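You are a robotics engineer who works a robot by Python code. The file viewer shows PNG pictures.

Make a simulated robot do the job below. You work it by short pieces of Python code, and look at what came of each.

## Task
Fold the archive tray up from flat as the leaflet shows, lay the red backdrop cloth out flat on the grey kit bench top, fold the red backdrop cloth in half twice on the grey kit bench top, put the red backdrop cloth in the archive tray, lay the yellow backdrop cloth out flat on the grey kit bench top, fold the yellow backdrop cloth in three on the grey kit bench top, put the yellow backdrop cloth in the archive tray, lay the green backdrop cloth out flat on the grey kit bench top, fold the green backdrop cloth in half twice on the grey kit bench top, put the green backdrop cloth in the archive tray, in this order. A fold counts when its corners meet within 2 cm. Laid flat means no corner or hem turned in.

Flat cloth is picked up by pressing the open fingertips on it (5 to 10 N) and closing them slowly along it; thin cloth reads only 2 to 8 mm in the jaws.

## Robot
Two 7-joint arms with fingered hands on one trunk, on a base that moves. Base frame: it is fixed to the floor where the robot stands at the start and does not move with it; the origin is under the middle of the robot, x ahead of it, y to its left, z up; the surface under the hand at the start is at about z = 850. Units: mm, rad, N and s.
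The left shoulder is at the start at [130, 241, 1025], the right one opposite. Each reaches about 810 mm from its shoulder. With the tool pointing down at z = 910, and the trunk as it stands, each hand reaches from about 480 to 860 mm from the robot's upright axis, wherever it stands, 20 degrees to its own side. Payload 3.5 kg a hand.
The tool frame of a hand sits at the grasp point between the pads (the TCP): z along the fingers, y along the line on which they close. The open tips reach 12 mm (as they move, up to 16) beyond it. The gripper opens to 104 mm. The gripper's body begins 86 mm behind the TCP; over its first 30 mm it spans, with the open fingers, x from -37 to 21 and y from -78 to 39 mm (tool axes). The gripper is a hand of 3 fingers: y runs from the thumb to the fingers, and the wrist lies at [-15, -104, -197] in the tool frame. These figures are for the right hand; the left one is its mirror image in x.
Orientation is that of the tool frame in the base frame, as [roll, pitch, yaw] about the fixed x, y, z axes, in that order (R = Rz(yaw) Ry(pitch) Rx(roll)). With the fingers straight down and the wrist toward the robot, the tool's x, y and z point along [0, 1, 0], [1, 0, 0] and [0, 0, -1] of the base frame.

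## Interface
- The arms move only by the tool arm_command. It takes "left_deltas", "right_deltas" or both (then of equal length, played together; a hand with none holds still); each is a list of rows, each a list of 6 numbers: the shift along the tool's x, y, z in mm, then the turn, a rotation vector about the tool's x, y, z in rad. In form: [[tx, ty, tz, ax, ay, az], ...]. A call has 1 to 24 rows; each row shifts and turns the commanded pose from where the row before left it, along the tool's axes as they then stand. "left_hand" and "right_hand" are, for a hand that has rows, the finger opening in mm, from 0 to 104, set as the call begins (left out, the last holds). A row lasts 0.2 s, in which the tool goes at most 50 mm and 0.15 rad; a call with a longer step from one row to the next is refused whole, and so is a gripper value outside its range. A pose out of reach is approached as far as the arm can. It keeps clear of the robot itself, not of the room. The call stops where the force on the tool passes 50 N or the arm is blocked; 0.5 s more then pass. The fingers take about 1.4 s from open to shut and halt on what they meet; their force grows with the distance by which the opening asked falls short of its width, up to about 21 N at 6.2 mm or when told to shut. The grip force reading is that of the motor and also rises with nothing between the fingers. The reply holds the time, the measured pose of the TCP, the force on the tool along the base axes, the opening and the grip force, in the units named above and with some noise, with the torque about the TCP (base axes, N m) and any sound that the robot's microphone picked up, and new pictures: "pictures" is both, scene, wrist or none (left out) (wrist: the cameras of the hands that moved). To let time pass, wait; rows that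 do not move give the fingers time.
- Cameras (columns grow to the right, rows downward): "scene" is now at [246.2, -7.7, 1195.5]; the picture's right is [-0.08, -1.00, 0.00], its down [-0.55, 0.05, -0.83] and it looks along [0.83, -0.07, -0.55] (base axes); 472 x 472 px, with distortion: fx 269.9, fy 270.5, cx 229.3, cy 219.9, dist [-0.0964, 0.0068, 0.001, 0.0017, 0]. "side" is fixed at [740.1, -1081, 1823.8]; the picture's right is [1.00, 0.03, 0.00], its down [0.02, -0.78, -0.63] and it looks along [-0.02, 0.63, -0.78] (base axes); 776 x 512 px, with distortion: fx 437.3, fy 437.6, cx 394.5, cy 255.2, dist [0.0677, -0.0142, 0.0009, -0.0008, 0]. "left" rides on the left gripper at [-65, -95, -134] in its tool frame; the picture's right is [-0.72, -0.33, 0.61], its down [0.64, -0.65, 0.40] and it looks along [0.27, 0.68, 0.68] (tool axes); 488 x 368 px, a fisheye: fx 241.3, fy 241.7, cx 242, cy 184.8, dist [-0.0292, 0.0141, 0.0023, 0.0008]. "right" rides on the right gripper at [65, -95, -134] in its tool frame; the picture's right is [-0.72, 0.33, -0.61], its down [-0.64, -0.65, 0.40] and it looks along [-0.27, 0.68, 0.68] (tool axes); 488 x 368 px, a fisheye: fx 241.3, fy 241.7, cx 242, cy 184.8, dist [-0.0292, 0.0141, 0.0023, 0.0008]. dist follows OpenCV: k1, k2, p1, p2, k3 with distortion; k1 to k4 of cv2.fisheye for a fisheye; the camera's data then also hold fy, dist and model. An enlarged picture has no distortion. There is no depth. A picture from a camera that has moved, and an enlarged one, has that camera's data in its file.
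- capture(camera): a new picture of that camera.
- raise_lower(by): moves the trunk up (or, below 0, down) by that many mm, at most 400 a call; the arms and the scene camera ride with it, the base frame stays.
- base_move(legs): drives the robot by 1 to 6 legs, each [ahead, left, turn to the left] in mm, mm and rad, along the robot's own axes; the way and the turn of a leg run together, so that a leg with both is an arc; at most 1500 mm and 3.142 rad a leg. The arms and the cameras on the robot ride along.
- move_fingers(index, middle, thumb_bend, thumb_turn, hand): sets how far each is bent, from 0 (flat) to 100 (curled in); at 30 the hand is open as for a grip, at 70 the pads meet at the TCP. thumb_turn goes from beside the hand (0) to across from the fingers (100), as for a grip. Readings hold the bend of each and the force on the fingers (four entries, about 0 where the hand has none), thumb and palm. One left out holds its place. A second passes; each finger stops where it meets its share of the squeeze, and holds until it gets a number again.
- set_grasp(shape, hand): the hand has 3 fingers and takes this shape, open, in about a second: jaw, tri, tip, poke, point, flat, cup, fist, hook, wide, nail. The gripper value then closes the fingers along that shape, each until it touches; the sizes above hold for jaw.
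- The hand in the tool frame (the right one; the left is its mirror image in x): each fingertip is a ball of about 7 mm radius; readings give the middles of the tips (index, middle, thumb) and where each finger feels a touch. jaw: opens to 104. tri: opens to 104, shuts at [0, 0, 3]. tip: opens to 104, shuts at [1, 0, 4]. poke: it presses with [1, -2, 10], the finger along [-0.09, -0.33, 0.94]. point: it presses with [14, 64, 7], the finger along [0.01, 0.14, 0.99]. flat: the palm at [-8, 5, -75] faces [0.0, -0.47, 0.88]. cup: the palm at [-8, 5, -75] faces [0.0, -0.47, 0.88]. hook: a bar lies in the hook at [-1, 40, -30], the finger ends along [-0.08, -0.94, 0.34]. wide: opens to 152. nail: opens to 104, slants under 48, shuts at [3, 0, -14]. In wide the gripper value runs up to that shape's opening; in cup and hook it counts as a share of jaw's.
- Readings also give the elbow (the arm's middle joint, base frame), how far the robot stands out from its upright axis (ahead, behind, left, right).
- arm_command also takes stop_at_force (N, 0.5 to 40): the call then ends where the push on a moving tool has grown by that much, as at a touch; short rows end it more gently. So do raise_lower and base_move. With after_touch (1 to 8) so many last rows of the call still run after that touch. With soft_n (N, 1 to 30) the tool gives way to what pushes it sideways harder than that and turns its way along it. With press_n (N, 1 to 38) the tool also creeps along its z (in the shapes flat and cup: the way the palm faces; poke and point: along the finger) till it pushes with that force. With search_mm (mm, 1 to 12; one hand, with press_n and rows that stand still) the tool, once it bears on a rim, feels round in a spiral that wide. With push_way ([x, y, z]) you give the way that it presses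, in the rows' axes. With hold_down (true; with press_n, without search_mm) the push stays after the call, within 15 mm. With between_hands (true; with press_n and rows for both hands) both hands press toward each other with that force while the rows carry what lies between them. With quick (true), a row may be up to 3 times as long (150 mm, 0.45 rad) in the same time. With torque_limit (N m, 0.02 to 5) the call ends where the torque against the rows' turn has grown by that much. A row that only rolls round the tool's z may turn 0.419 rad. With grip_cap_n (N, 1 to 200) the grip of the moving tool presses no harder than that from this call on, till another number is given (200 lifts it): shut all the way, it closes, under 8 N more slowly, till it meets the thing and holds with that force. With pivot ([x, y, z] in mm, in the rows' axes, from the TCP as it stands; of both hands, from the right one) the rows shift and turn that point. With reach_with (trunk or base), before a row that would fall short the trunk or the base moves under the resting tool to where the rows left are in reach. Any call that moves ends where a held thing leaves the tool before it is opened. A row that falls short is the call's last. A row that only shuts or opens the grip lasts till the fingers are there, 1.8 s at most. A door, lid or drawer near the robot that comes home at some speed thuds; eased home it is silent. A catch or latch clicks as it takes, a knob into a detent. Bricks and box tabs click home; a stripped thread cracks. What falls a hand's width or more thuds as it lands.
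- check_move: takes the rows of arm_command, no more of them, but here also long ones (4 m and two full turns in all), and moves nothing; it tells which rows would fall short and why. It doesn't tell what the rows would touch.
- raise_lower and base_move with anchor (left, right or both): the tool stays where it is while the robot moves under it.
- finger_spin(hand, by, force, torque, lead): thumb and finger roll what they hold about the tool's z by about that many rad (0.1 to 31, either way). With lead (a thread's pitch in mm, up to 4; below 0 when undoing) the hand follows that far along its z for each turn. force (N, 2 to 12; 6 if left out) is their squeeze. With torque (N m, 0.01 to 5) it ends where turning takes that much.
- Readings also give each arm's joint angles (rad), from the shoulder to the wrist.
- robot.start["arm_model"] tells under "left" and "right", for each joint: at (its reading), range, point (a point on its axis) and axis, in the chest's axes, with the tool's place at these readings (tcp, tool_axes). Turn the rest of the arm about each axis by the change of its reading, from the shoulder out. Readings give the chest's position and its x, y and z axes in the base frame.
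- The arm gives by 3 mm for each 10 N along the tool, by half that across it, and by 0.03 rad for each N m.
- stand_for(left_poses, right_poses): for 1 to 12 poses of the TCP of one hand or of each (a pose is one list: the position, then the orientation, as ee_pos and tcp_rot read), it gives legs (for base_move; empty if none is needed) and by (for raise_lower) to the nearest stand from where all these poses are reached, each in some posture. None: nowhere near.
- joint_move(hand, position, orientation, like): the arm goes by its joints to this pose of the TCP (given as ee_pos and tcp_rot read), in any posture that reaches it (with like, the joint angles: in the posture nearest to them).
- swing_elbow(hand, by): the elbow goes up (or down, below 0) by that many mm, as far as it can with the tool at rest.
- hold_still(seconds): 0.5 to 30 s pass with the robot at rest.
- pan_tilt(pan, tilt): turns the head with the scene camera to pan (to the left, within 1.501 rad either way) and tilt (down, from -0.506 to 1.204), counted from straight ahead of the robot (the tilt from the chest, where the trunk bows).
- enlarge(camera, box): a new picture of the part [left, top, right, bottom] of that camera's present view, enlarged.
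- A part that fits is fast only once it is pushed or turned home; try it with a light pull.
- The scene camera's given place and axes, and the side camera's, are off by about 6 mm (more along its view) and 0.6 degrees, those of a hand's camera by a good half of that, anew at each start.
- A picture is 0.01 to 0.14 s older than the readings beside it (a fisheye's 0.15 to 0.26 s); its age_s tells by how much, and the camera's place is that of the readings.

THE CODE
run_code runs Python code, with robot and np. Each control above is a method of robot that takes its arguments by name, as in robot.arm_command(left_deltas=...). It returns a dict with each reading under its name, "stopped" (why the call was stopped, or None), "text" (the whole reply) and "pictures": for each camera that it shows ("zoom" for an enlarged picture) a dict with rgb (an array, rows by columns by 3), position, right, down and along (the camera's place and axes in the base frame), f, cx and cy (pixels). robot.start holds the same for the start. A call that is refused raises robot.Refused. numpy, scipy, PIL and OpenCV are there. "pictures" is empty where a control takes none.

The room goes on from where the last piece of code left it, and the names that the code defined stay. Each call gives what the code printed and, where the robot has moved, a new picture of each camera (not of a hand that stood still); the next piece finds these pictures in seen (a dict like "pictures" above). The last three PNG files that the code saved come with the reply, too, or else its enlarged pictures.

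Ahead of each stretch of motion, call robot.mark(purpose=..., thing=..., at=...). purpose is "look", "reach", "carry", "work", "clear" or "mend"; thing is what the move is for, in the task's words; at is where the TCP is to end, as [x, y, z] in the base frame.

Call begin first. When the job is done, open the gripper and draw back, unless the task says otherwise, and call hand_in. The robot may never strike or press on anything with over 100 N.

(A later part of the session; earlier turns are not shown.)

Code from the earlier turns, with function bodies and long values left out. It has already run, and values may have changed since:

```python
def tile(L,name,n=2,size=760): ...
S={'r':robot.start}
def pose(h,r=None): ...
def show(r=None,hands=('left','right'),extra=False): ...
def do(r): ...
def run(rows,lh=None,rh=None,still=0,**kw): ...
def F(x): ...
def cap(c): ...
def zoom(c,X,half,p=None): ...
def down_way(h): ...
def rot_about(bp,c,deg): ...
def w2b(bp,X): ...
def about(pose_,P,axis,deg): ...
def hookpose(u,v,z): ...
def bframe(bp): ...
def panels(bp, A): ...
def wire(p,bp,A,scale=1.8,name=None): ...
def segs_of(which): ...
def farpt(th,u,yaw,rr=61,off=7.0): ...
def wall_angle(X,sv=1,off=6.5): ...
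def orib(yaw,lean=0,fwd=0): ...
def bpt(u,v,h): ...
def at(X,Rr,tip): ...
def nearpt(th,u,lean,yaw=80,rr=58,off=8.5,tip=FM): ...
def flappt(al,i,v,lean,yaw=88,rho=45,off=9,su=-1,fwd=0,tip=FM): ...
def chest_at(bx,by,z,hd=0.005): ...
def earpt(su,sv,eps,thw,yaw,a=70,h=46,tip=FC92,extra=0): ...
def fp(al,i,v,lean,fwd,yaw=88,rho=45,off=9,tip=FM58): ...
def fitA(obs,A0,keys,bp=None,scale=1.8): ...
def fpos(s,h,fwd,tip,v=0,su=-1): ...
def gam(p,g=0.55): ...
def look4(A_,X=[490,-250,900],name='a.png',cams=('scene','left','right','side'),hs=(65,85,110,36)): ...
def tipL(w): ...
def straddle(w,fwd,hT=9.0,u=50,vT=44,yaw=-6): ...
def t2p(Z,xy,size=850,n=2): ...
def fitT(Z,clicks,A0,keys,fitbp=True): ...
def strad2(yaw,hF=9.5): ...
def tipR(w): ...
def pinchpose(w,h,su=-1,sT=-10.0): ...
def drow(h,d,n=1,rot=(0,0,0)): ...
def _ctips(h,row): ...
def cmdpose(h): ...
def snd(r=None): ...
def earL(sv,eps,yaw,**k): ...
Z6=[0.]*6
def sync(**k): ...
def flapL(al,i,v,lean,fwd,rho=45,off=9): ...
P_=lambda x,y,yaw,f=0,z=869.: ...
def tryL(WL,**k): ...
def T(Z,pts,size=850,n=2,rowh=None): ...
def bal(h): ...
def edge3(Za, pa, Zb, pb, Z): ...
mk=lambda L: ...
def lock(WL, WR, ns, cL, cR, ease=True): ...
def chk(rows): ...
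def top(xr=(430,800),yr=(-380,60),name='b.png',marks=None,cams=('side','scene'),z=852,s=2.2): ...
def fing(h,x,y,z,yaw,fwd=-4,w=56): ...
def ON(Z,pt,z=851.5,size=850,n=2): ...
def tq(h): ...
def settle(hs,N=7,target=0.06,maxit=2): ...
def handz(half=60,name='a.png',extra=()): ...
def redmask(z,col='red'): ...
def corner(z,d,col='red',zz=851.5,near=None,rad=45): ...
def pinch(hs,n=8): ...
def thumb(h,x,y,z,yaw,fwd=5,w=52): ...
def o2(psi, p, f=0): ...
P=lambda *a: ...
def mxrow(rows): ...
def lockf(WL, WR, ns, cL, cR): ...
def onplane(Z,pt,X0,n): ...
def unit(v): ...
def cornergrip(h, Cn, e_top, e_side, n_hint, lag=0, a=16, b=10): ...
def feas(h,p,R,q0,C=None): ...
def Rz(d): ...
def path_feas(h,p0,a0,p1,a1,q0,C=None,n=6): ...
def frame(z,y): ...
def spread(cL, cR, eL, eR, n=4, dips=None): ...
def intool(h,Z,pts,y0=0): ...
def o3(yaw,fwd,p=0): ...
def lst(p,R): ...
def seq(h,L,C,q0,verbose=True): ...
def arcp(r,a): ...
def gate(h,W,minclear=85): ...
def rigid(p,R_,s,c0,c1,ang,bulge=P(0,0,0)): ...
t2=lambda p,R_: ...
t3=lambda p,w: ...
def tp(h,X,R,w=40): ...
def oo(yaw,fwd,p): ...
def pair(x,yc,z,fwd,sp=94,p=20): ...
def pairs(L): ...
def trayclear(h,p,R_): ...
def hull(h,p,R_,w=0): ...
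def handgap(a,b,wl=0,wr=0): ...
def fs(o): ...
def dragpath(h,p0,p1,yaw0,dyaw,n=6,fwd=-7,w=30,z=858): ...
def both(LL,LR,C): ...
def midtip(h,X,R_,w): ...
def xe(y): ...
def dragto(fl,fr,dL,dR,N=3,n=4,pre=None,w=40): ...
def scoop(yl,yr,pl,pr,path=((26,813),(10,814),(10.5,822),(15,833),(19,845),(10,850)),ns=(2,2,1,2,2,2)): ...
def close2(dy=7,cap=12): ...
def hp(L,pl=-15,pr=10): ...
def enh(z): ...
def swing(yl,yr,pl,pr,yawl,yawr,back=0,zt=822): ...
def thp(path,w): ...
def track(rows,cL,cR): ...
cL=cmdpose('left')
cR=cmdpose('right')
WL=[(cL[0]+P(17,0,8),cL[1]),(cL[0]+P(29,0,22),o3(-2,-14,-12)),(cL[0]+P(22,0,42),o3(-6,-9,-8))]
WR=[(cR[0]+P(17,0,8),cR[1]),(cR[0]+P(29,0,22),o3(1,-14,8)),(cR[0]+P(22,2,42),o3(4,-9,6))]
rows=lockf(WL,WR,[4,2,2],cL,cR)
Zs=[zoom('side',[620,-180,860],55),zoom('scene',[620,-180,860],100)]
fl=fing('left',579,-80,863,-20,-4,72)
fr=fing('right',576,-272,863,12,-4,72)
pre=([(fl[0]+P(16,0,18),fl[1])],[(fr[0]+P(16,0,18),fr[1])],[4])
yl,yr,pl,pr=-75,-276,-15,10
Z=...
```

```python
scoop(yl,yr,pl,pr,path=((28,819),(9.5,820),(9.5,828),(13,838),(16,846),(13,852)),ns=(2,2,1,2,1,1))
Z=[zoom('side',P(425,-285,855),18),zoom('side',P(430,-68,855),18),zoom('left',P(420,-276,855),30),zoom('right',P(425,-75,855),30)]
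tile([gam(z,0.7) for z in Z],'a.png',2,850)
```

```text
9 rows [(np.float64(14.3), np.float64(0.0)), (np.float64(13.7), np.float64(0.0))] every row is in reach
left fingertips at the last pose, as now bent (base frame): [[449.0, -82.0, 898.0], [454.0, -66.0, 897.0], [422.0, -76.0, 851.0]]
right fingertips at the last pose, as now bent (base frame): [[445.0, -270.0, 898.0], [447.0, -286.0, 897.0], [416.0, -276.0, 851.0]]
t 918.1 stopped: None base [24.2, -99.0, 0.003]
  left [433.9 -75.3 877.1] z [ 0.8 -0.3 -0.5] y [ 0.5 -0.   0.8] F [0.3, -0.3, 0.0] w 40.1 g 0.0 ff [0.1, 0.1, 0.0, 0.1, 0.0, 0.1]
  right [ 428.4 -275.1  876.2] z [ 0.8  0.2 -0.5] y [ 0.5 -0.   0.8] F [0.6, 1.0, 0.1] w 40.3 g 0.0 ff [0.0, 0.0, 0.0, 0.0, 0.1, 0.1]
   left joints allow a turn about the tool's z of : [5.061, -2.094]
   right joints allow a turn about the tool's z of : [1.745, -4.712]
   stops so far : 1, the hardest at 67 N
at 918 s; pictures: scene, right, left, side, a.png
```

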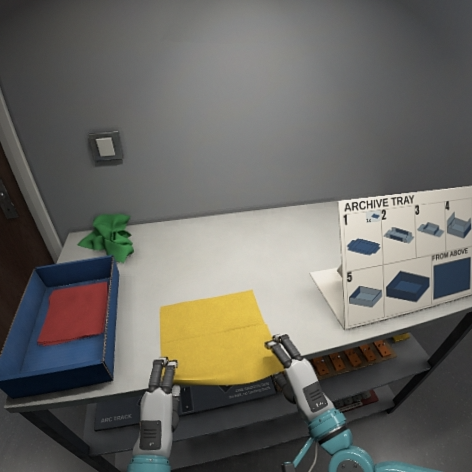

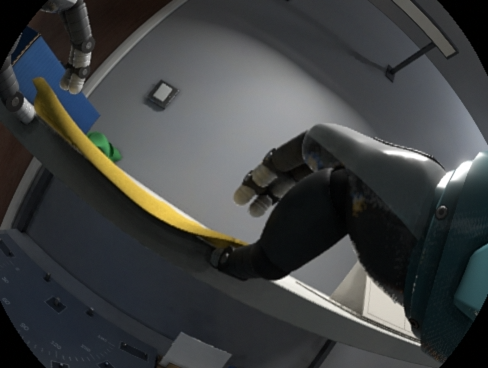

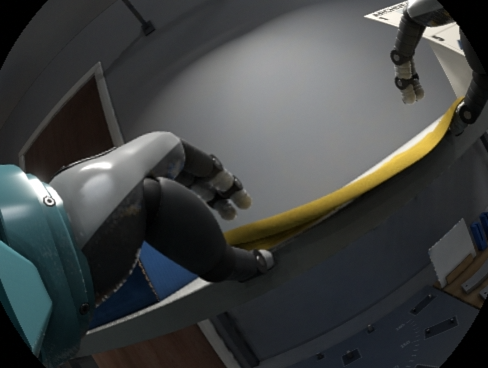

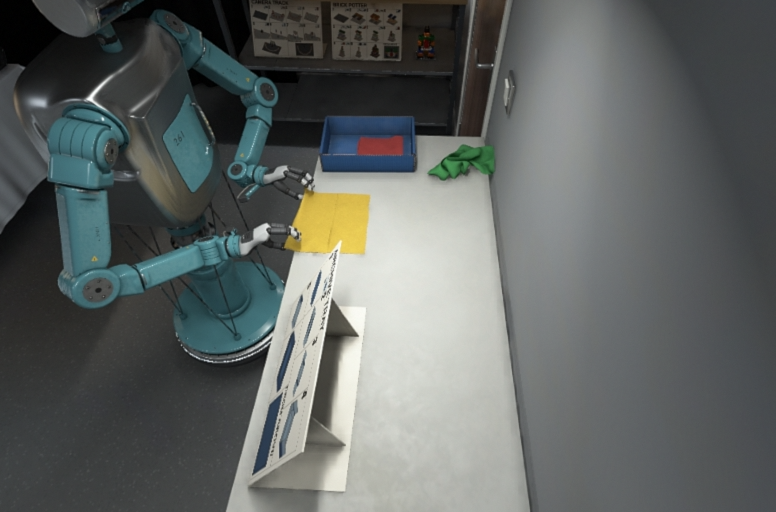

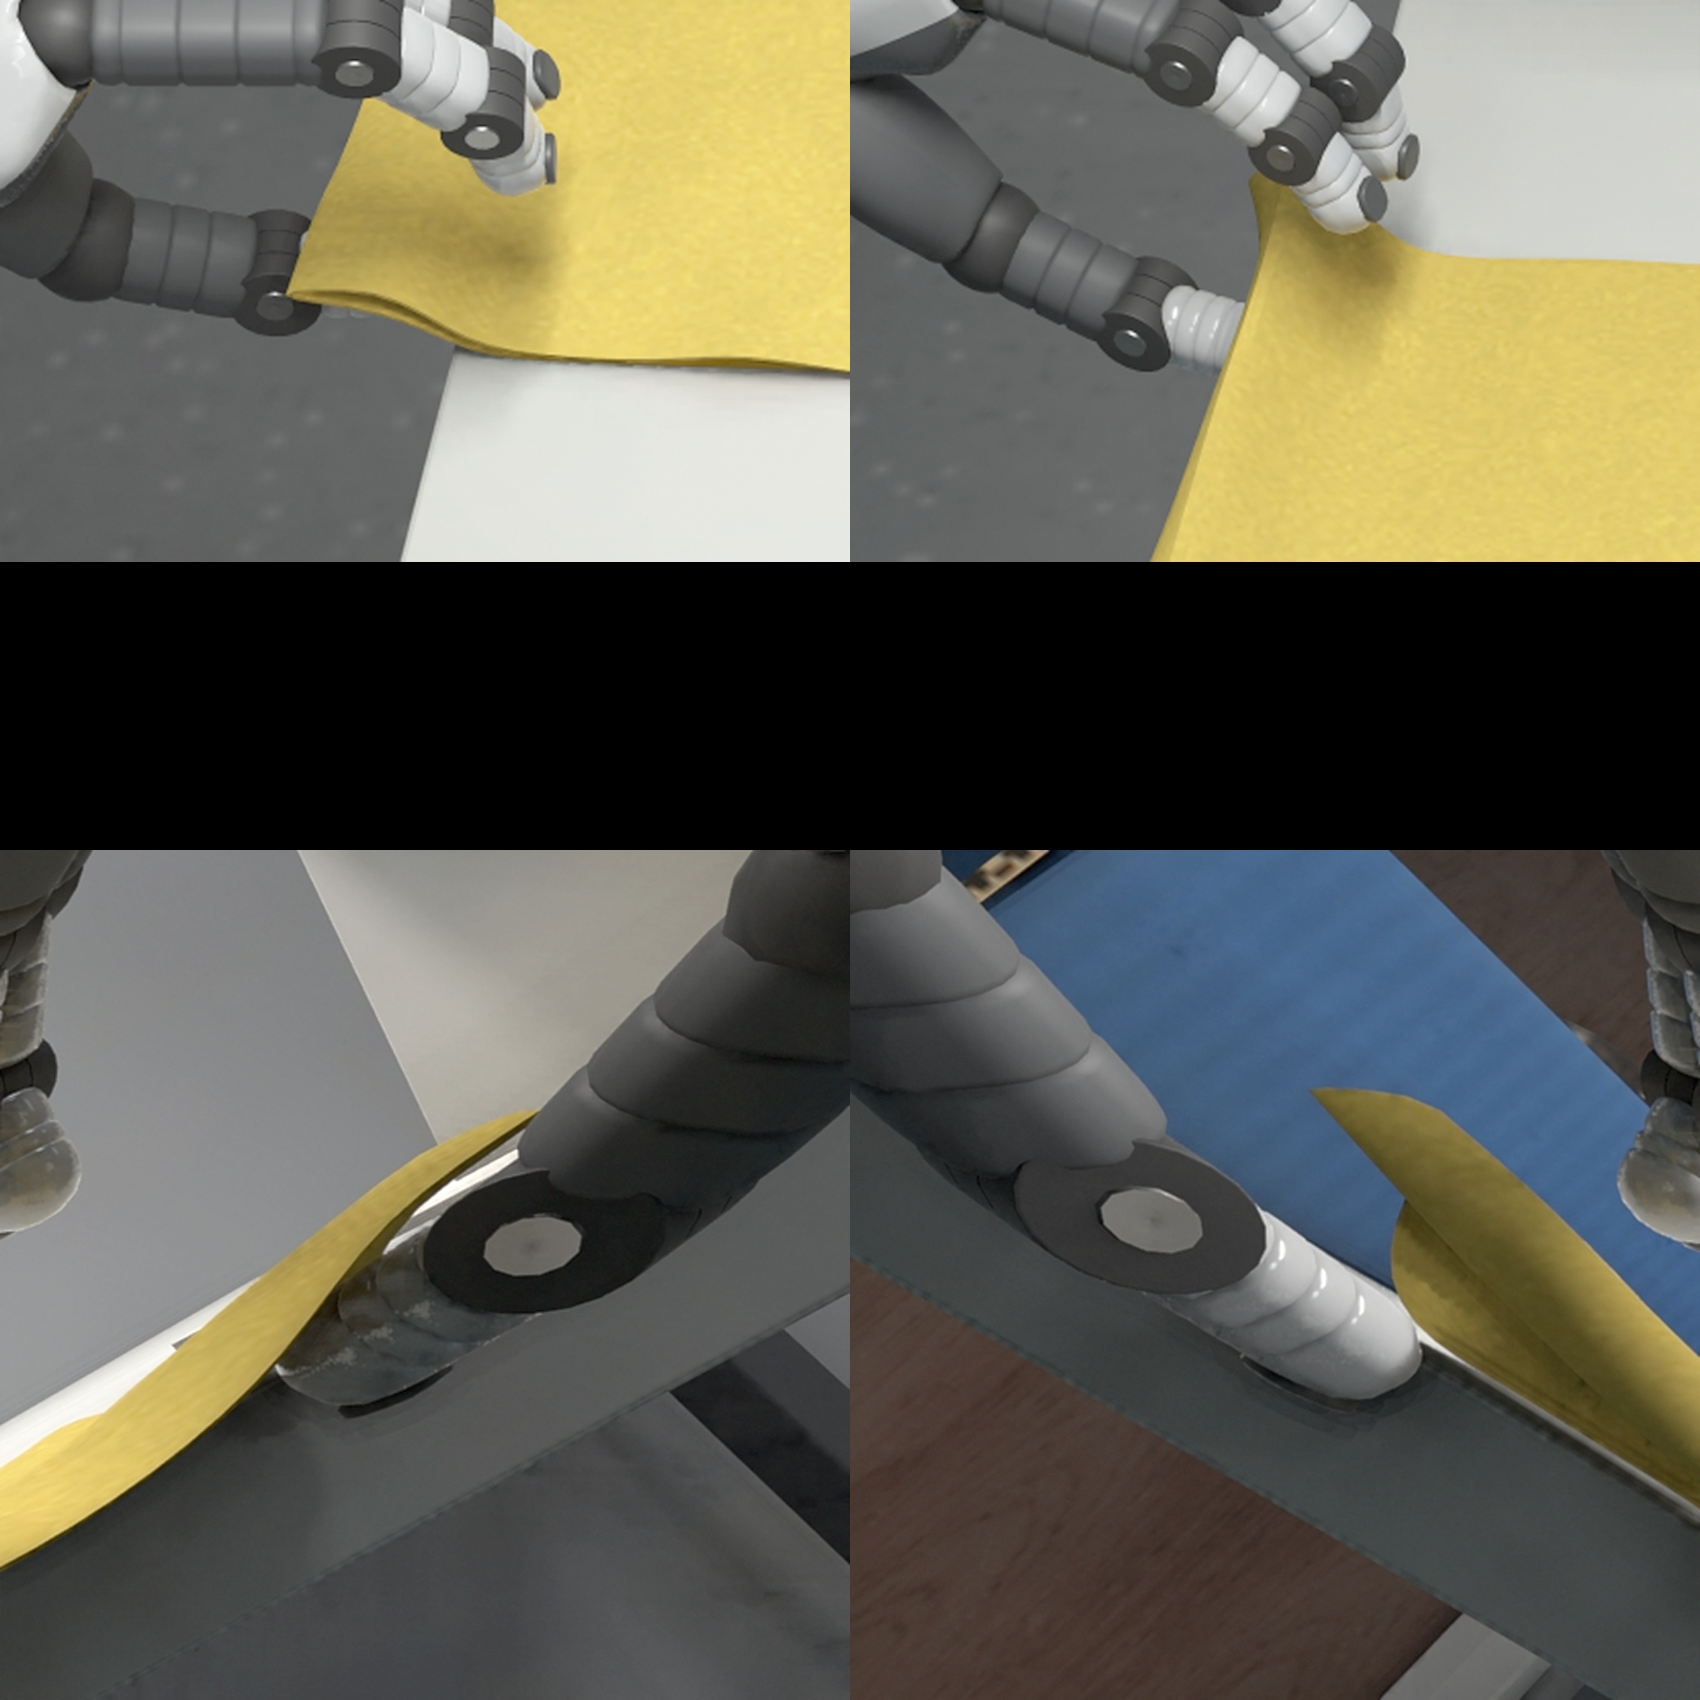

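```python
Z=[zoom('left',P(420,-85,860),60),zoom('scene',P(425,-75,860),30),zoom('side',P(428,-70,860),10),zoom('right',P(425,-85,860),44)]
tile([gam(z,0.6) for z in Z],'a.png',2,850)
```

```text
at 918 s; pictures: a.png
```

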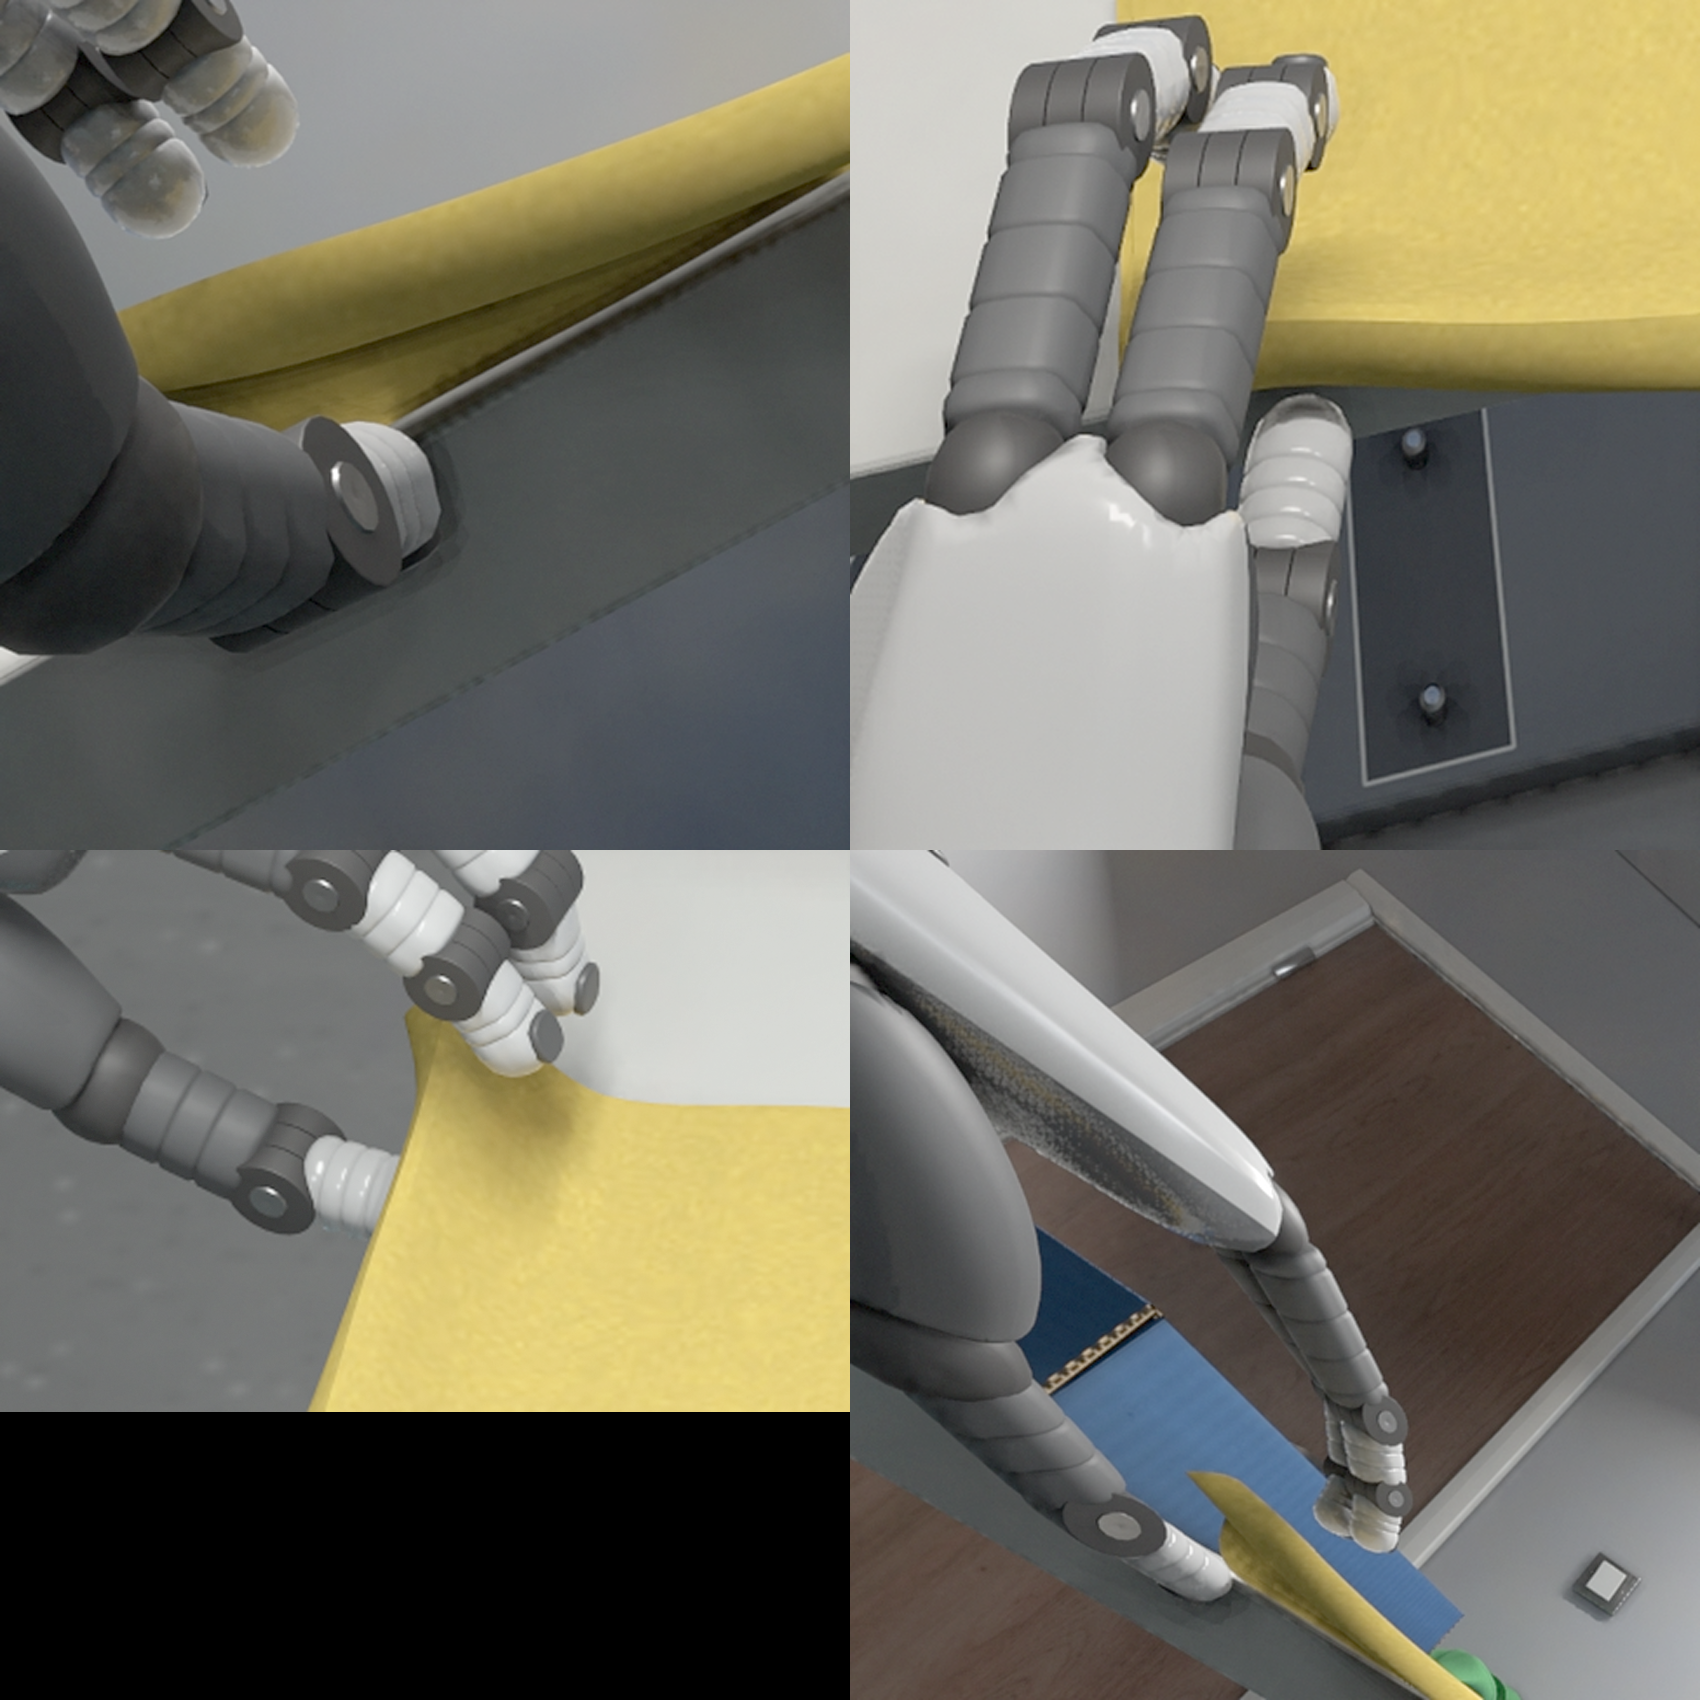

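```python
rl=[[0,-2,2,0,0,0],[0,-3,1,0,0,0]]+[Z6]*6;rr=[[0,-4,0,0,0,0],[0,-3.5,0,0,0,0]]+[Z6]*6
do(robot.arm_command(left_deltas=rl,right_deltas=rr,left_hand=0,right_hand=0,grip_cap_n=12))
if min(S['r']['left_grasp_force'],S['r']['right_grasp_force'])<8: do(robot.arm_command(left_deltas=[Z6]*3,right_deltas=[Z6]*3,left_hand=0,right_hand=0,grip_cap_n=12))
show(S['r'])
pl_,pr_=pose('left')[0],pose('right')[0]
Z=[zoom('side',pr_,16),zoom('left',pr_,30),zoom('side',pl_,16),zoom('right',pl_,30)]
tile([gam(z,0.6) for z in Z],'a.png',2,850)
ZZ=top((370,680),(-340,-20),s=2.6)
```

```text
t 920.2 stopped: None base [24.1, -99.0, 0.003]
  left [433.1 -75.7 870.6] z [ 0.8 -0.3 -0.5] y [ 0.5 -0.   0.8] F [-0.3, -0.3, 0.4] w 1.0 g 11.0 ff [0.1, 0.0, 0.0, 0.0, 1.1, 0.1]
  right [ 424.3 -276.4  871.4] z [ 0.8  0.2 -0.5] y [ 0.5 -0.   0.9] F [-0.1, -0.7, 0.9] w 0.0 g 11.6 ff [0.1, 0.0, 0.0, 0.1, 0.0, 0.1]
   left_mean force : [-0.1, 0.23, 0.03]
   left_touch : [None, None, [5.3, -19.9, 10.9]]
   right_mean force : [-0.22, 0.04, 0.13]
   left joints allow a turn about the tool's z of : [5.061, -2.094]
   right joints allow a turn about the tool's z of : [1.92, -4.712]
   stops so far : 1, the hardest at 67 N
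at 921 s; pictures: scene, right, left, side, a.png, b.png
```

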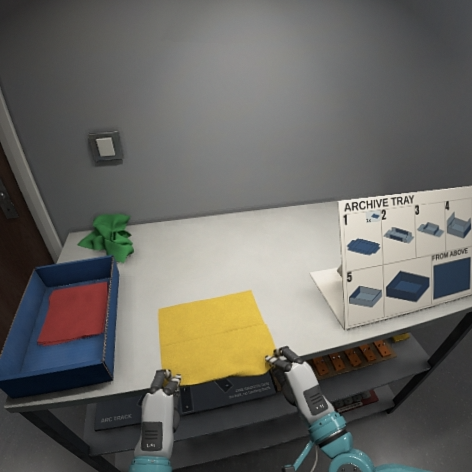

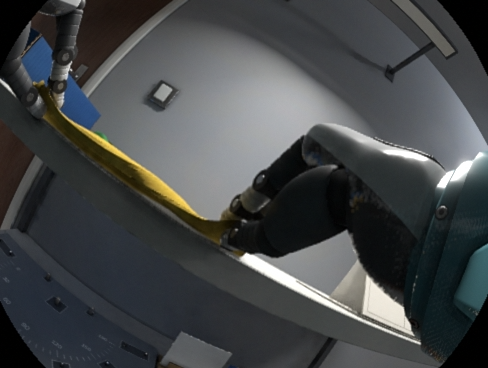

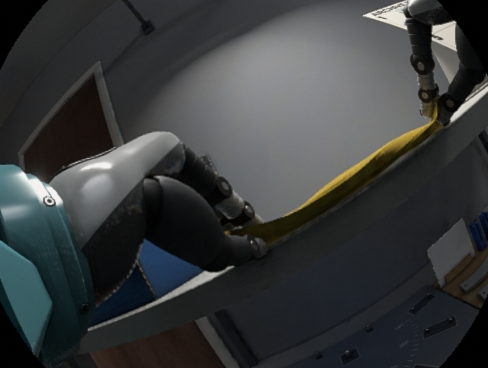

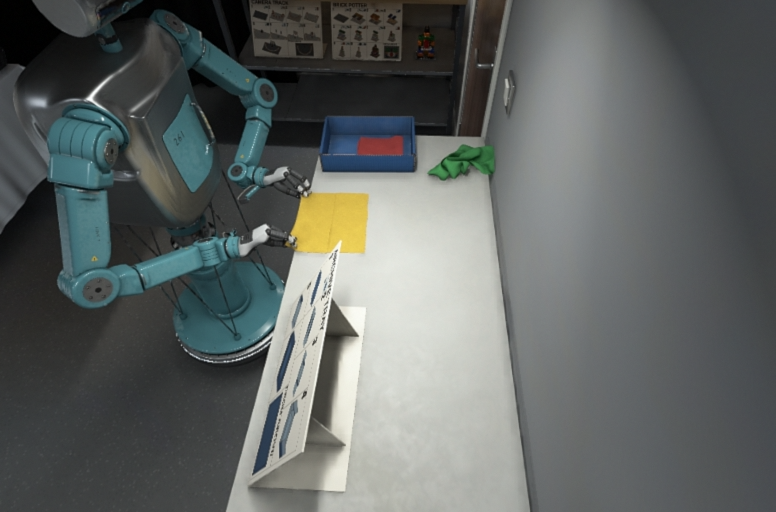

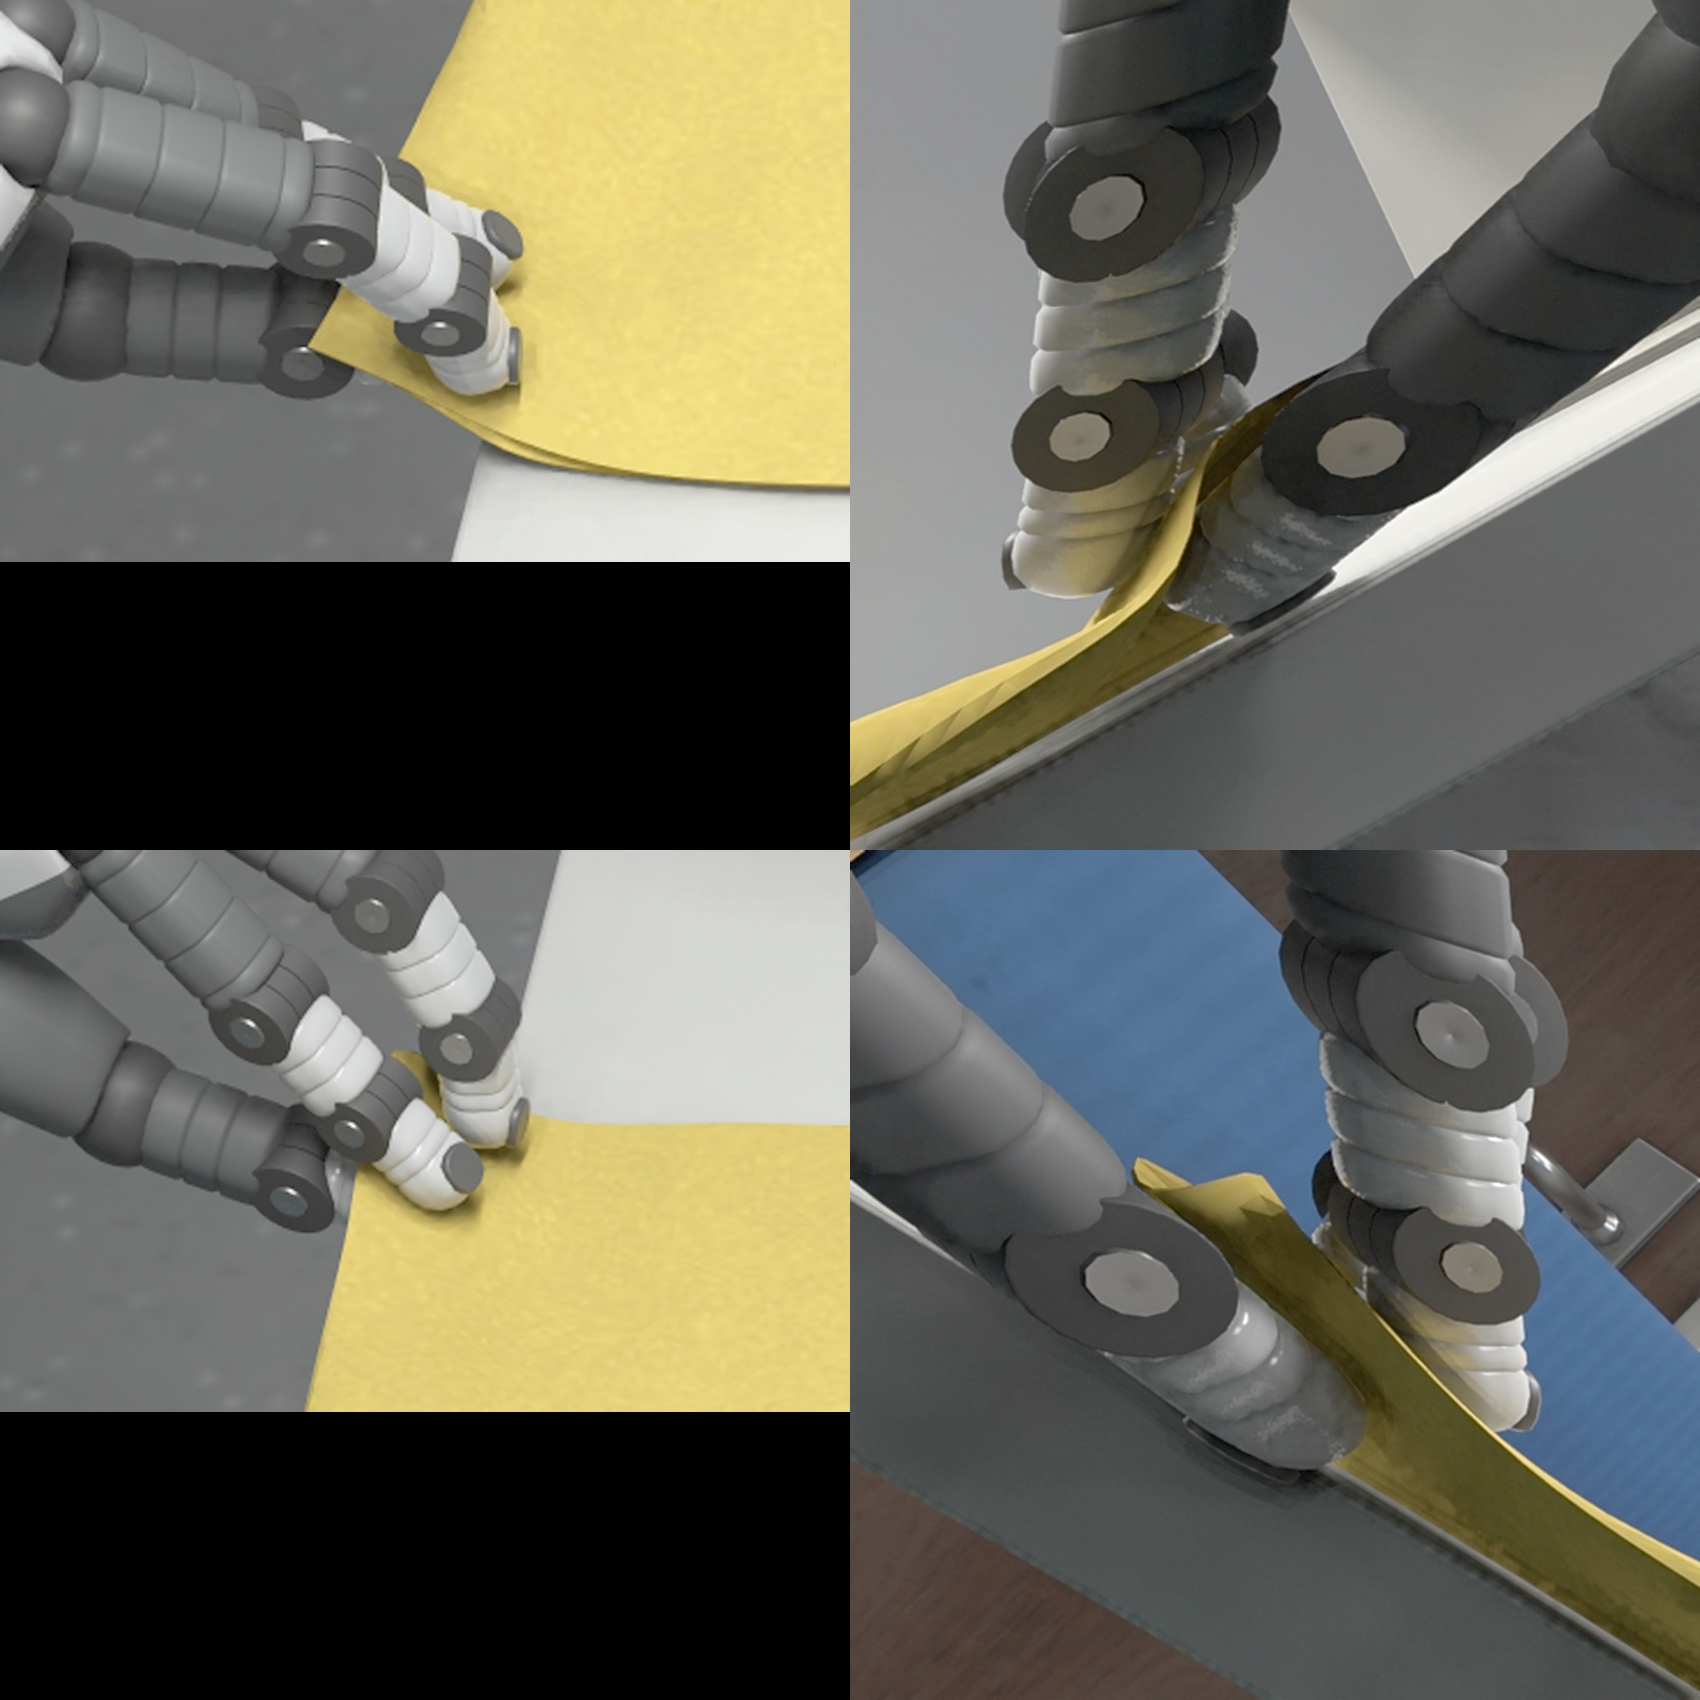

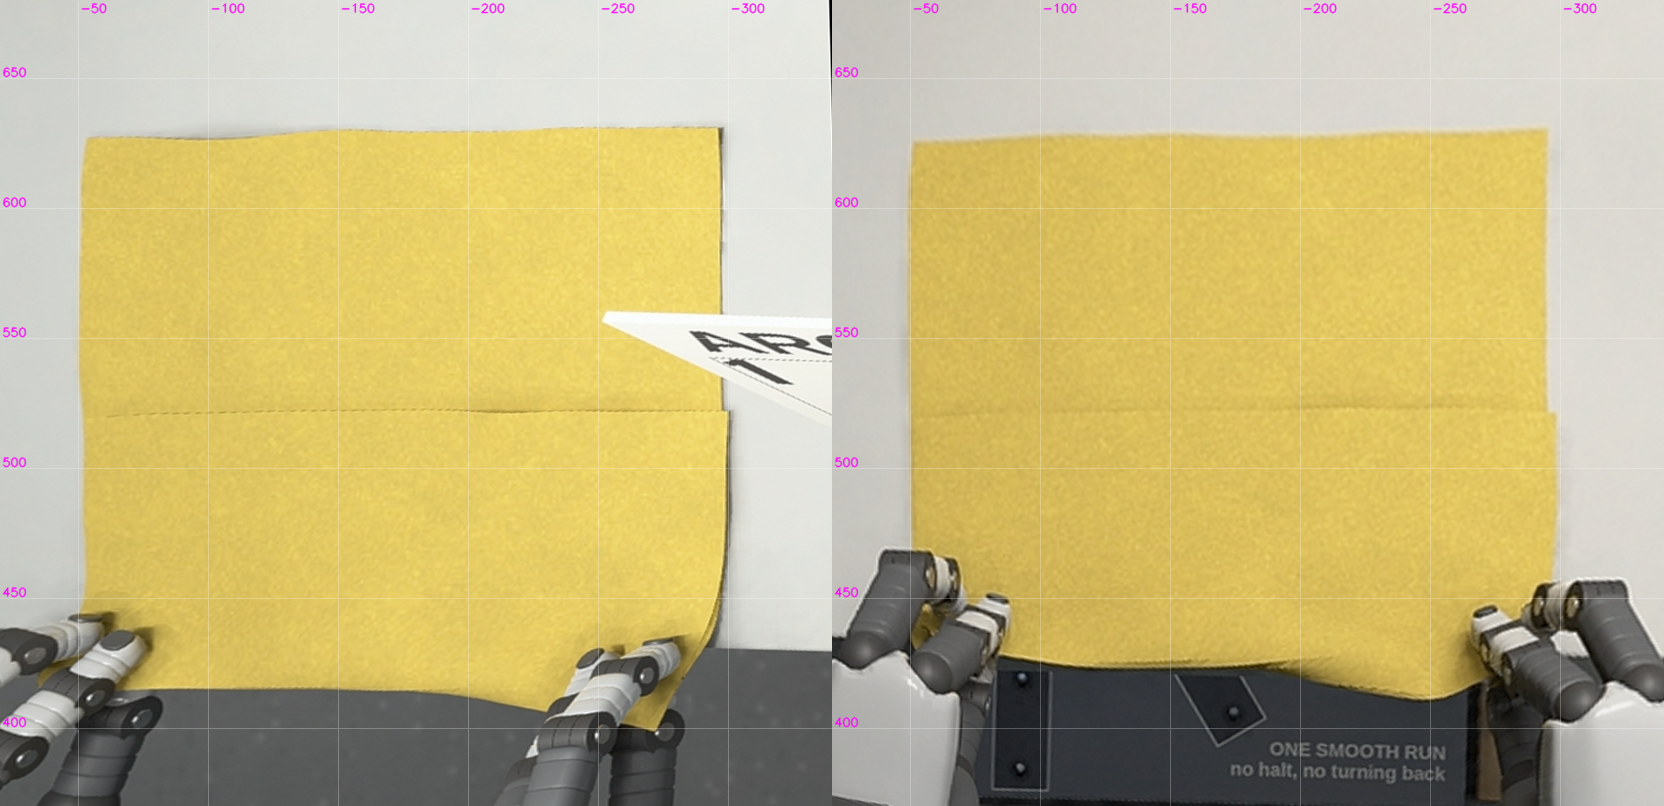

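```python
import time
cL=cmdpose('left');cR=cmdpose('right');print(cL[0].round(1),cR[0].round(1))
print(S['r']['text'] if 'text' in S['r'] else S['r'])
Z=[zoom('side',[520,-175,855],75),zoom('scene',[500,-175,855],150),cap('left'),cap('right')]
tile([gam(z,0.8) for z in Z],'a.png',2,850)
```

```text
[435.6 -76.3 871.6] [ 424.6 -276.7  870.4]
t: 920.2
left_ee_pos: [433.1, -75.7, 870.6]
left_tcp_rot: [2.102, 0.131, 1.345]
left_contact_force: [-0.3, -0.3, 0.4]
left_mean force: [-0.1, 0.23, 0.03]
left_wrist_torque: [-0.01, 0.04, -0.01]
left_width: 1.0
left_grasp_force: 11.0
left_shape: jaw
left_bend: [71.0, 71.0, 63.0, 100.0]
left_finger forces: [0.1, 0.0, 0.0, 0.0, 1.1, 0.1]
left_fingertips: [[-6.3, -2.4, 2.4], [11.2, 1.2, 2.3], [1.0, -18.8, 2.8]]
left_touch: [-, -, [5.3, -19.9, 10.9]]
left_joint angles: [0.789, 0.401, -1.976, 1.747, -1.154, -1.599, 2.108]
left_elbow: [248.5, 232.0, 1010.1]
right_ee_pos: [424.3, -276.4, 871.4]
right_tcp_rot: [2.108, -0.094, 1.723]
right_contact_force: [-0.1, -0.7, 0.9]
right_mean force: [-0.22, 0.04, 0.13]
right_wrist_torque: [-0.01, 0.02, 0.01]
right_width: 0.0
right_grasp_force: 11.6
right_shape: jaw
right_bend: [69.0, 71.0, 70.0, 100.0]
right_finger forces: [0.1, 0.0, 0.0, 0.1, 0.0, 0.1]
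right_fingertips: [[8.2, 3.3, 3.9], [-11.0, 2.5, 4.8], [-0.4, -11.2, 3.6]]
right_joint angles: [-0.148, 0.691, -0.791, 1.915, -1.763, -0.853, 2.222]
right_elbow: [38.4, -516.2, 997.7]
left joints allow a turn about the tool's z of: [5.061, -2.094]
right joints allow a turn about the tool's z of: [1.92, -4.712]
trunk travel left (down, up): [-336.0, 418.0]
robot x, y, heading: [24.1, -99.0, 0.003]
stands out: [429.0, 240.0, 402.0, 493.0]
chest position: [60.1, -101.0, 1242.2]
chest axes: [[0.995, 0.0026, -0.1001], [-0.0026, 1.0, 0.0], [0.1001, 0.0003, 0.995]]
head pan, tilt: [-0.248, 0.6]
stops so far: 1, the hardest at 67 N
at 921 s; pictures: scene, side, a.png
```

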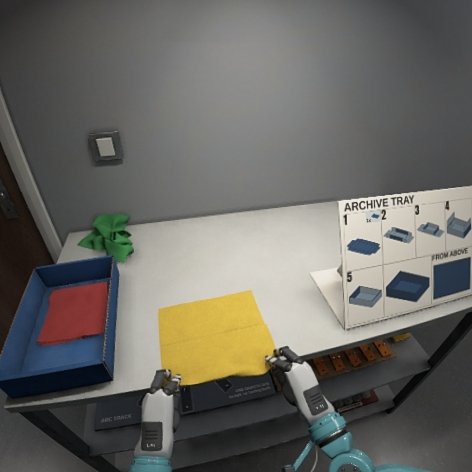

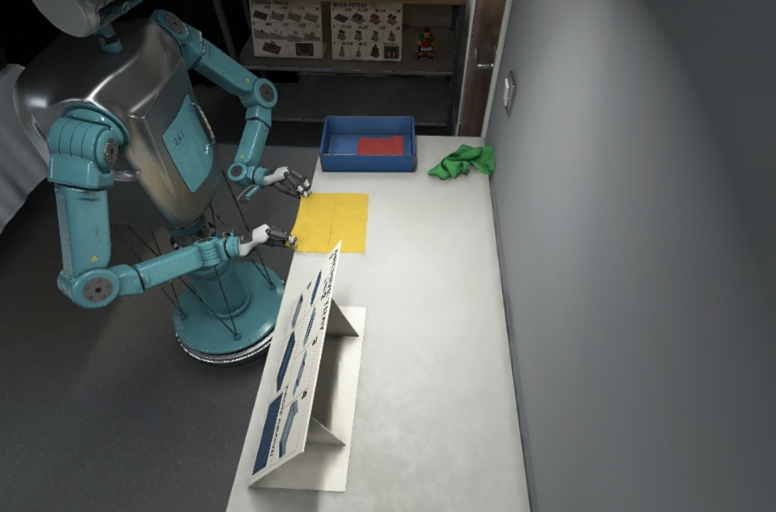

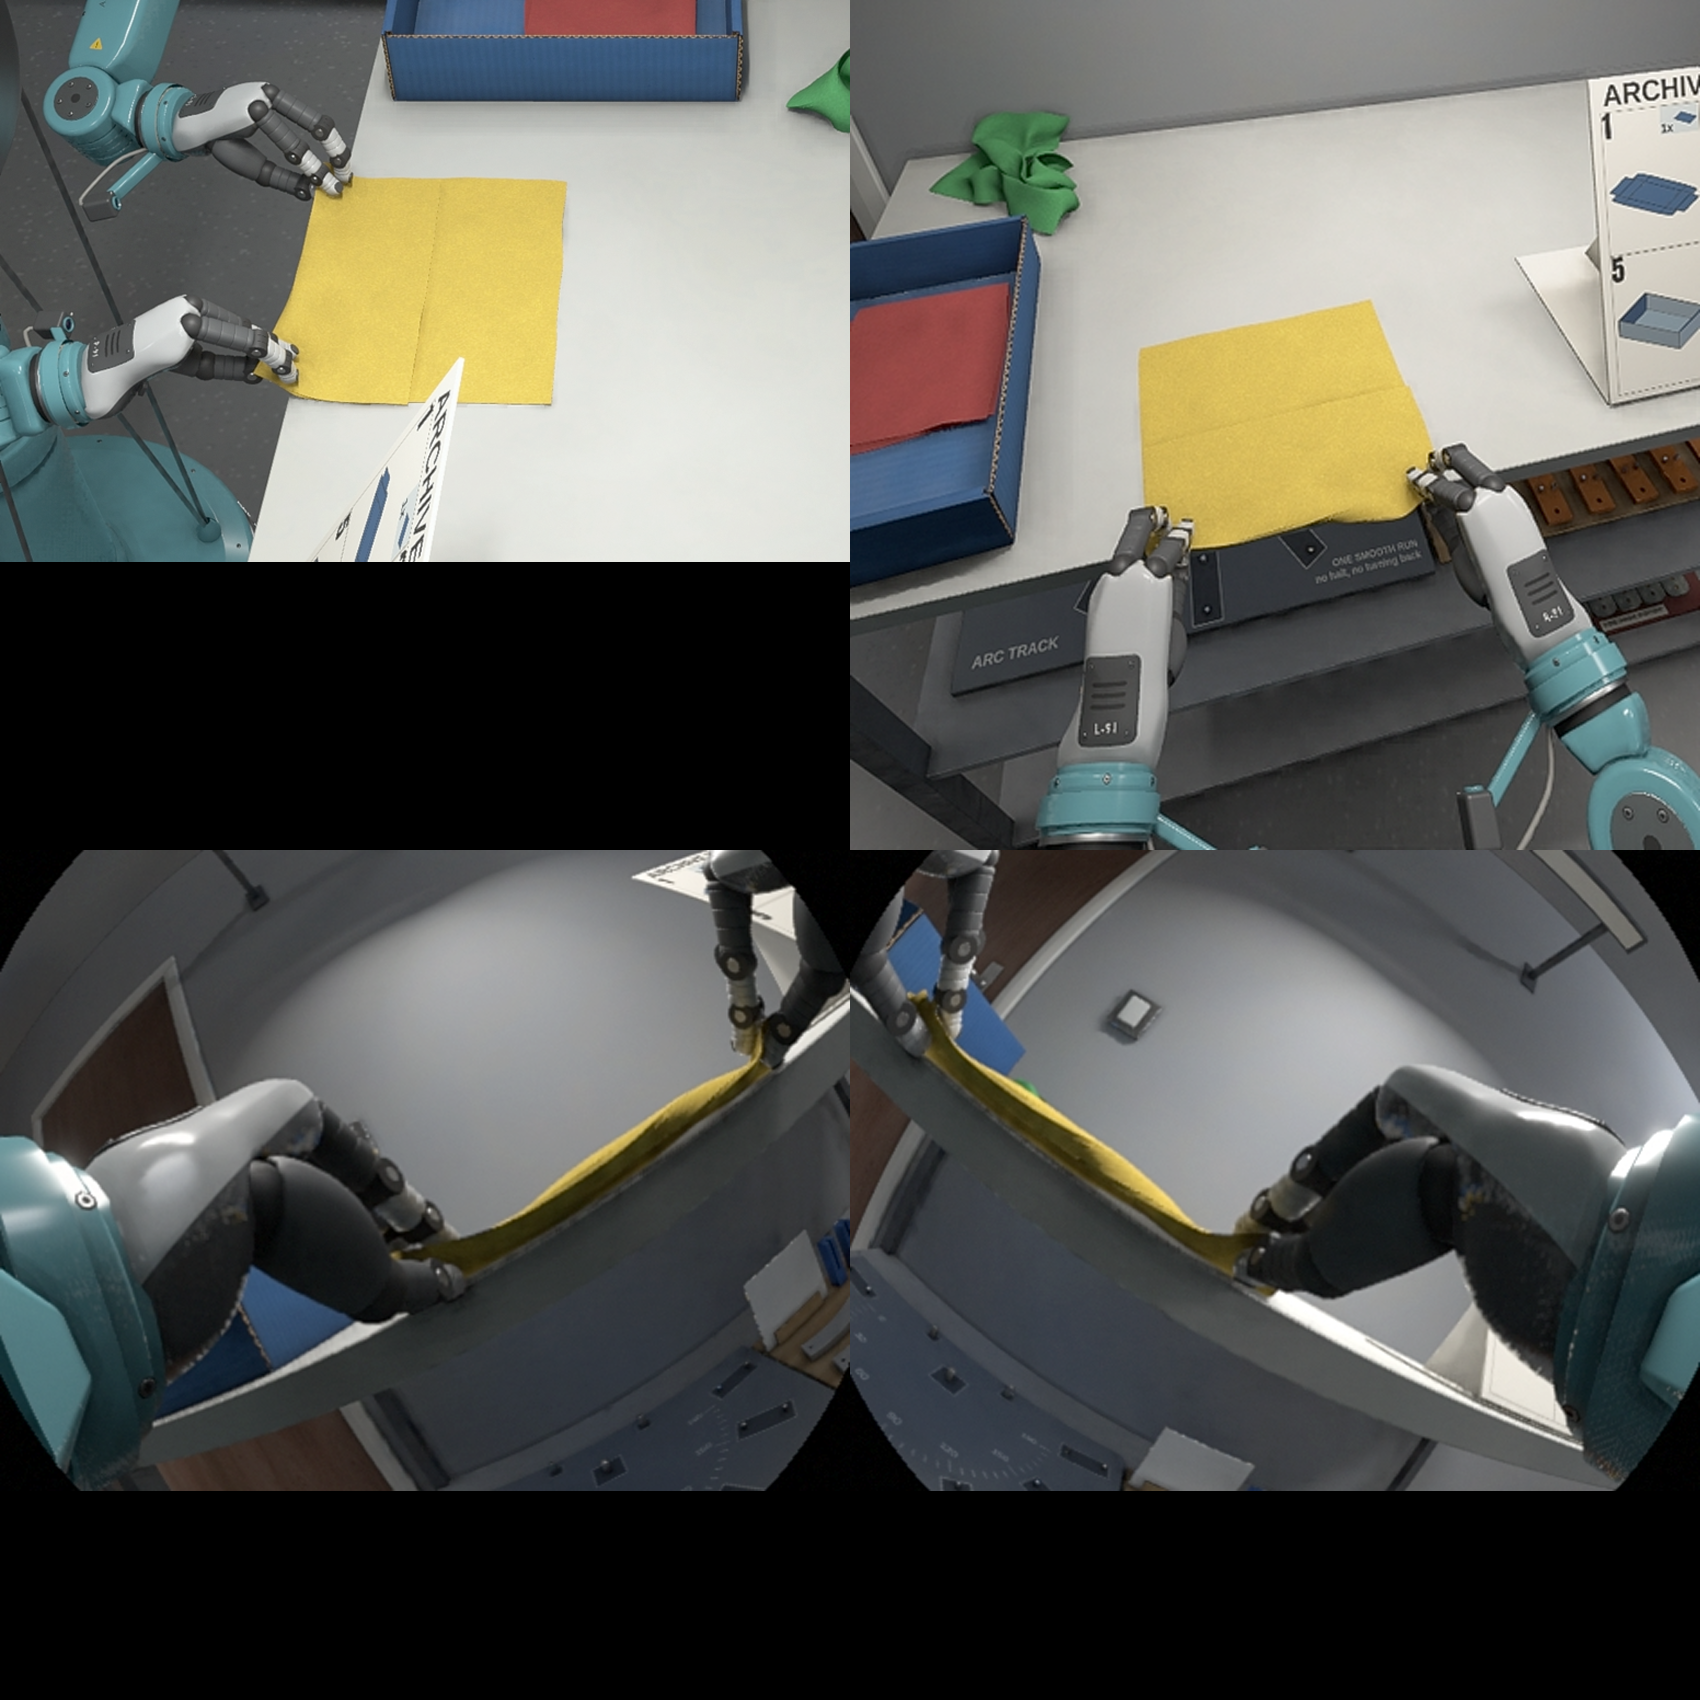

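```python
WL=[(P(x,y,z),o3(0,f,-15)) for x,y,z,f in [(455,-76,893,45),(480,-76,914,28),(503,-76,928,12),(536,-76,916,-2),(565,-76,898,-12),(585,-76,889,-17)]]
WR=[(P(x,y,z),o3(0,f,10)) for x,y,z,f in [(446,-276.5,894,45),(476,-276.5,920,28),(503,-276.5,936,12),(539,-276.5,923,-2),(571,-276.5,902,-12),(592,-276.5,891,-17)]]
rows=lockf(WL,WR,[3,3,3,3,3,2],cL,cR)
ok=chk(rows) and gate('right',WR);print(ok)
if ok:
    robot.mark(purpose='work',thing='yellow backdrop cloth',at=[592,-276,891])
    run(rows,None,None)
    Z=[zoom('side',[560,-175,865],70),zoom('scene',[560,-175,865],130),cap('left'),cap('right')]
    tile([gam(z,0.8) for z in Z],'a.png',2,850)
```

```text
17 rows [(np.float64(12.5), np.float64(0.102)), (np.float64(14.0), np.float64(0.102))] every row is in reach
left fingertips at the last pose, as now bent (base frame): [[582.0, -82.0, 888.0], [582.0, -66.0, 882.0], [566.0, -76.0, 890.0]]
right fingertips at the last pose, as now bent (base frame): [[593.0, -268.0, 888.0], [592.0, -286.0, 884.0], [581.0, -276.0, 890.0]]
right [(0.0, 0.0, 0.35, 4.0, 199.0), (0.0, 0.0, 0.22, 4.0, 197.0), (0.0, 0.0, 0.31, 4.0, 193.0), (0.0, 0.0, 0.6, 4.0, 182.0), (0.0, 0.0, 0.67, 6.0, 166.0), (0.0, 0.0, 0.66, 6.0, 149.0)]
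True
at 925 s; pictures: scene, right, left, side, a.png
```

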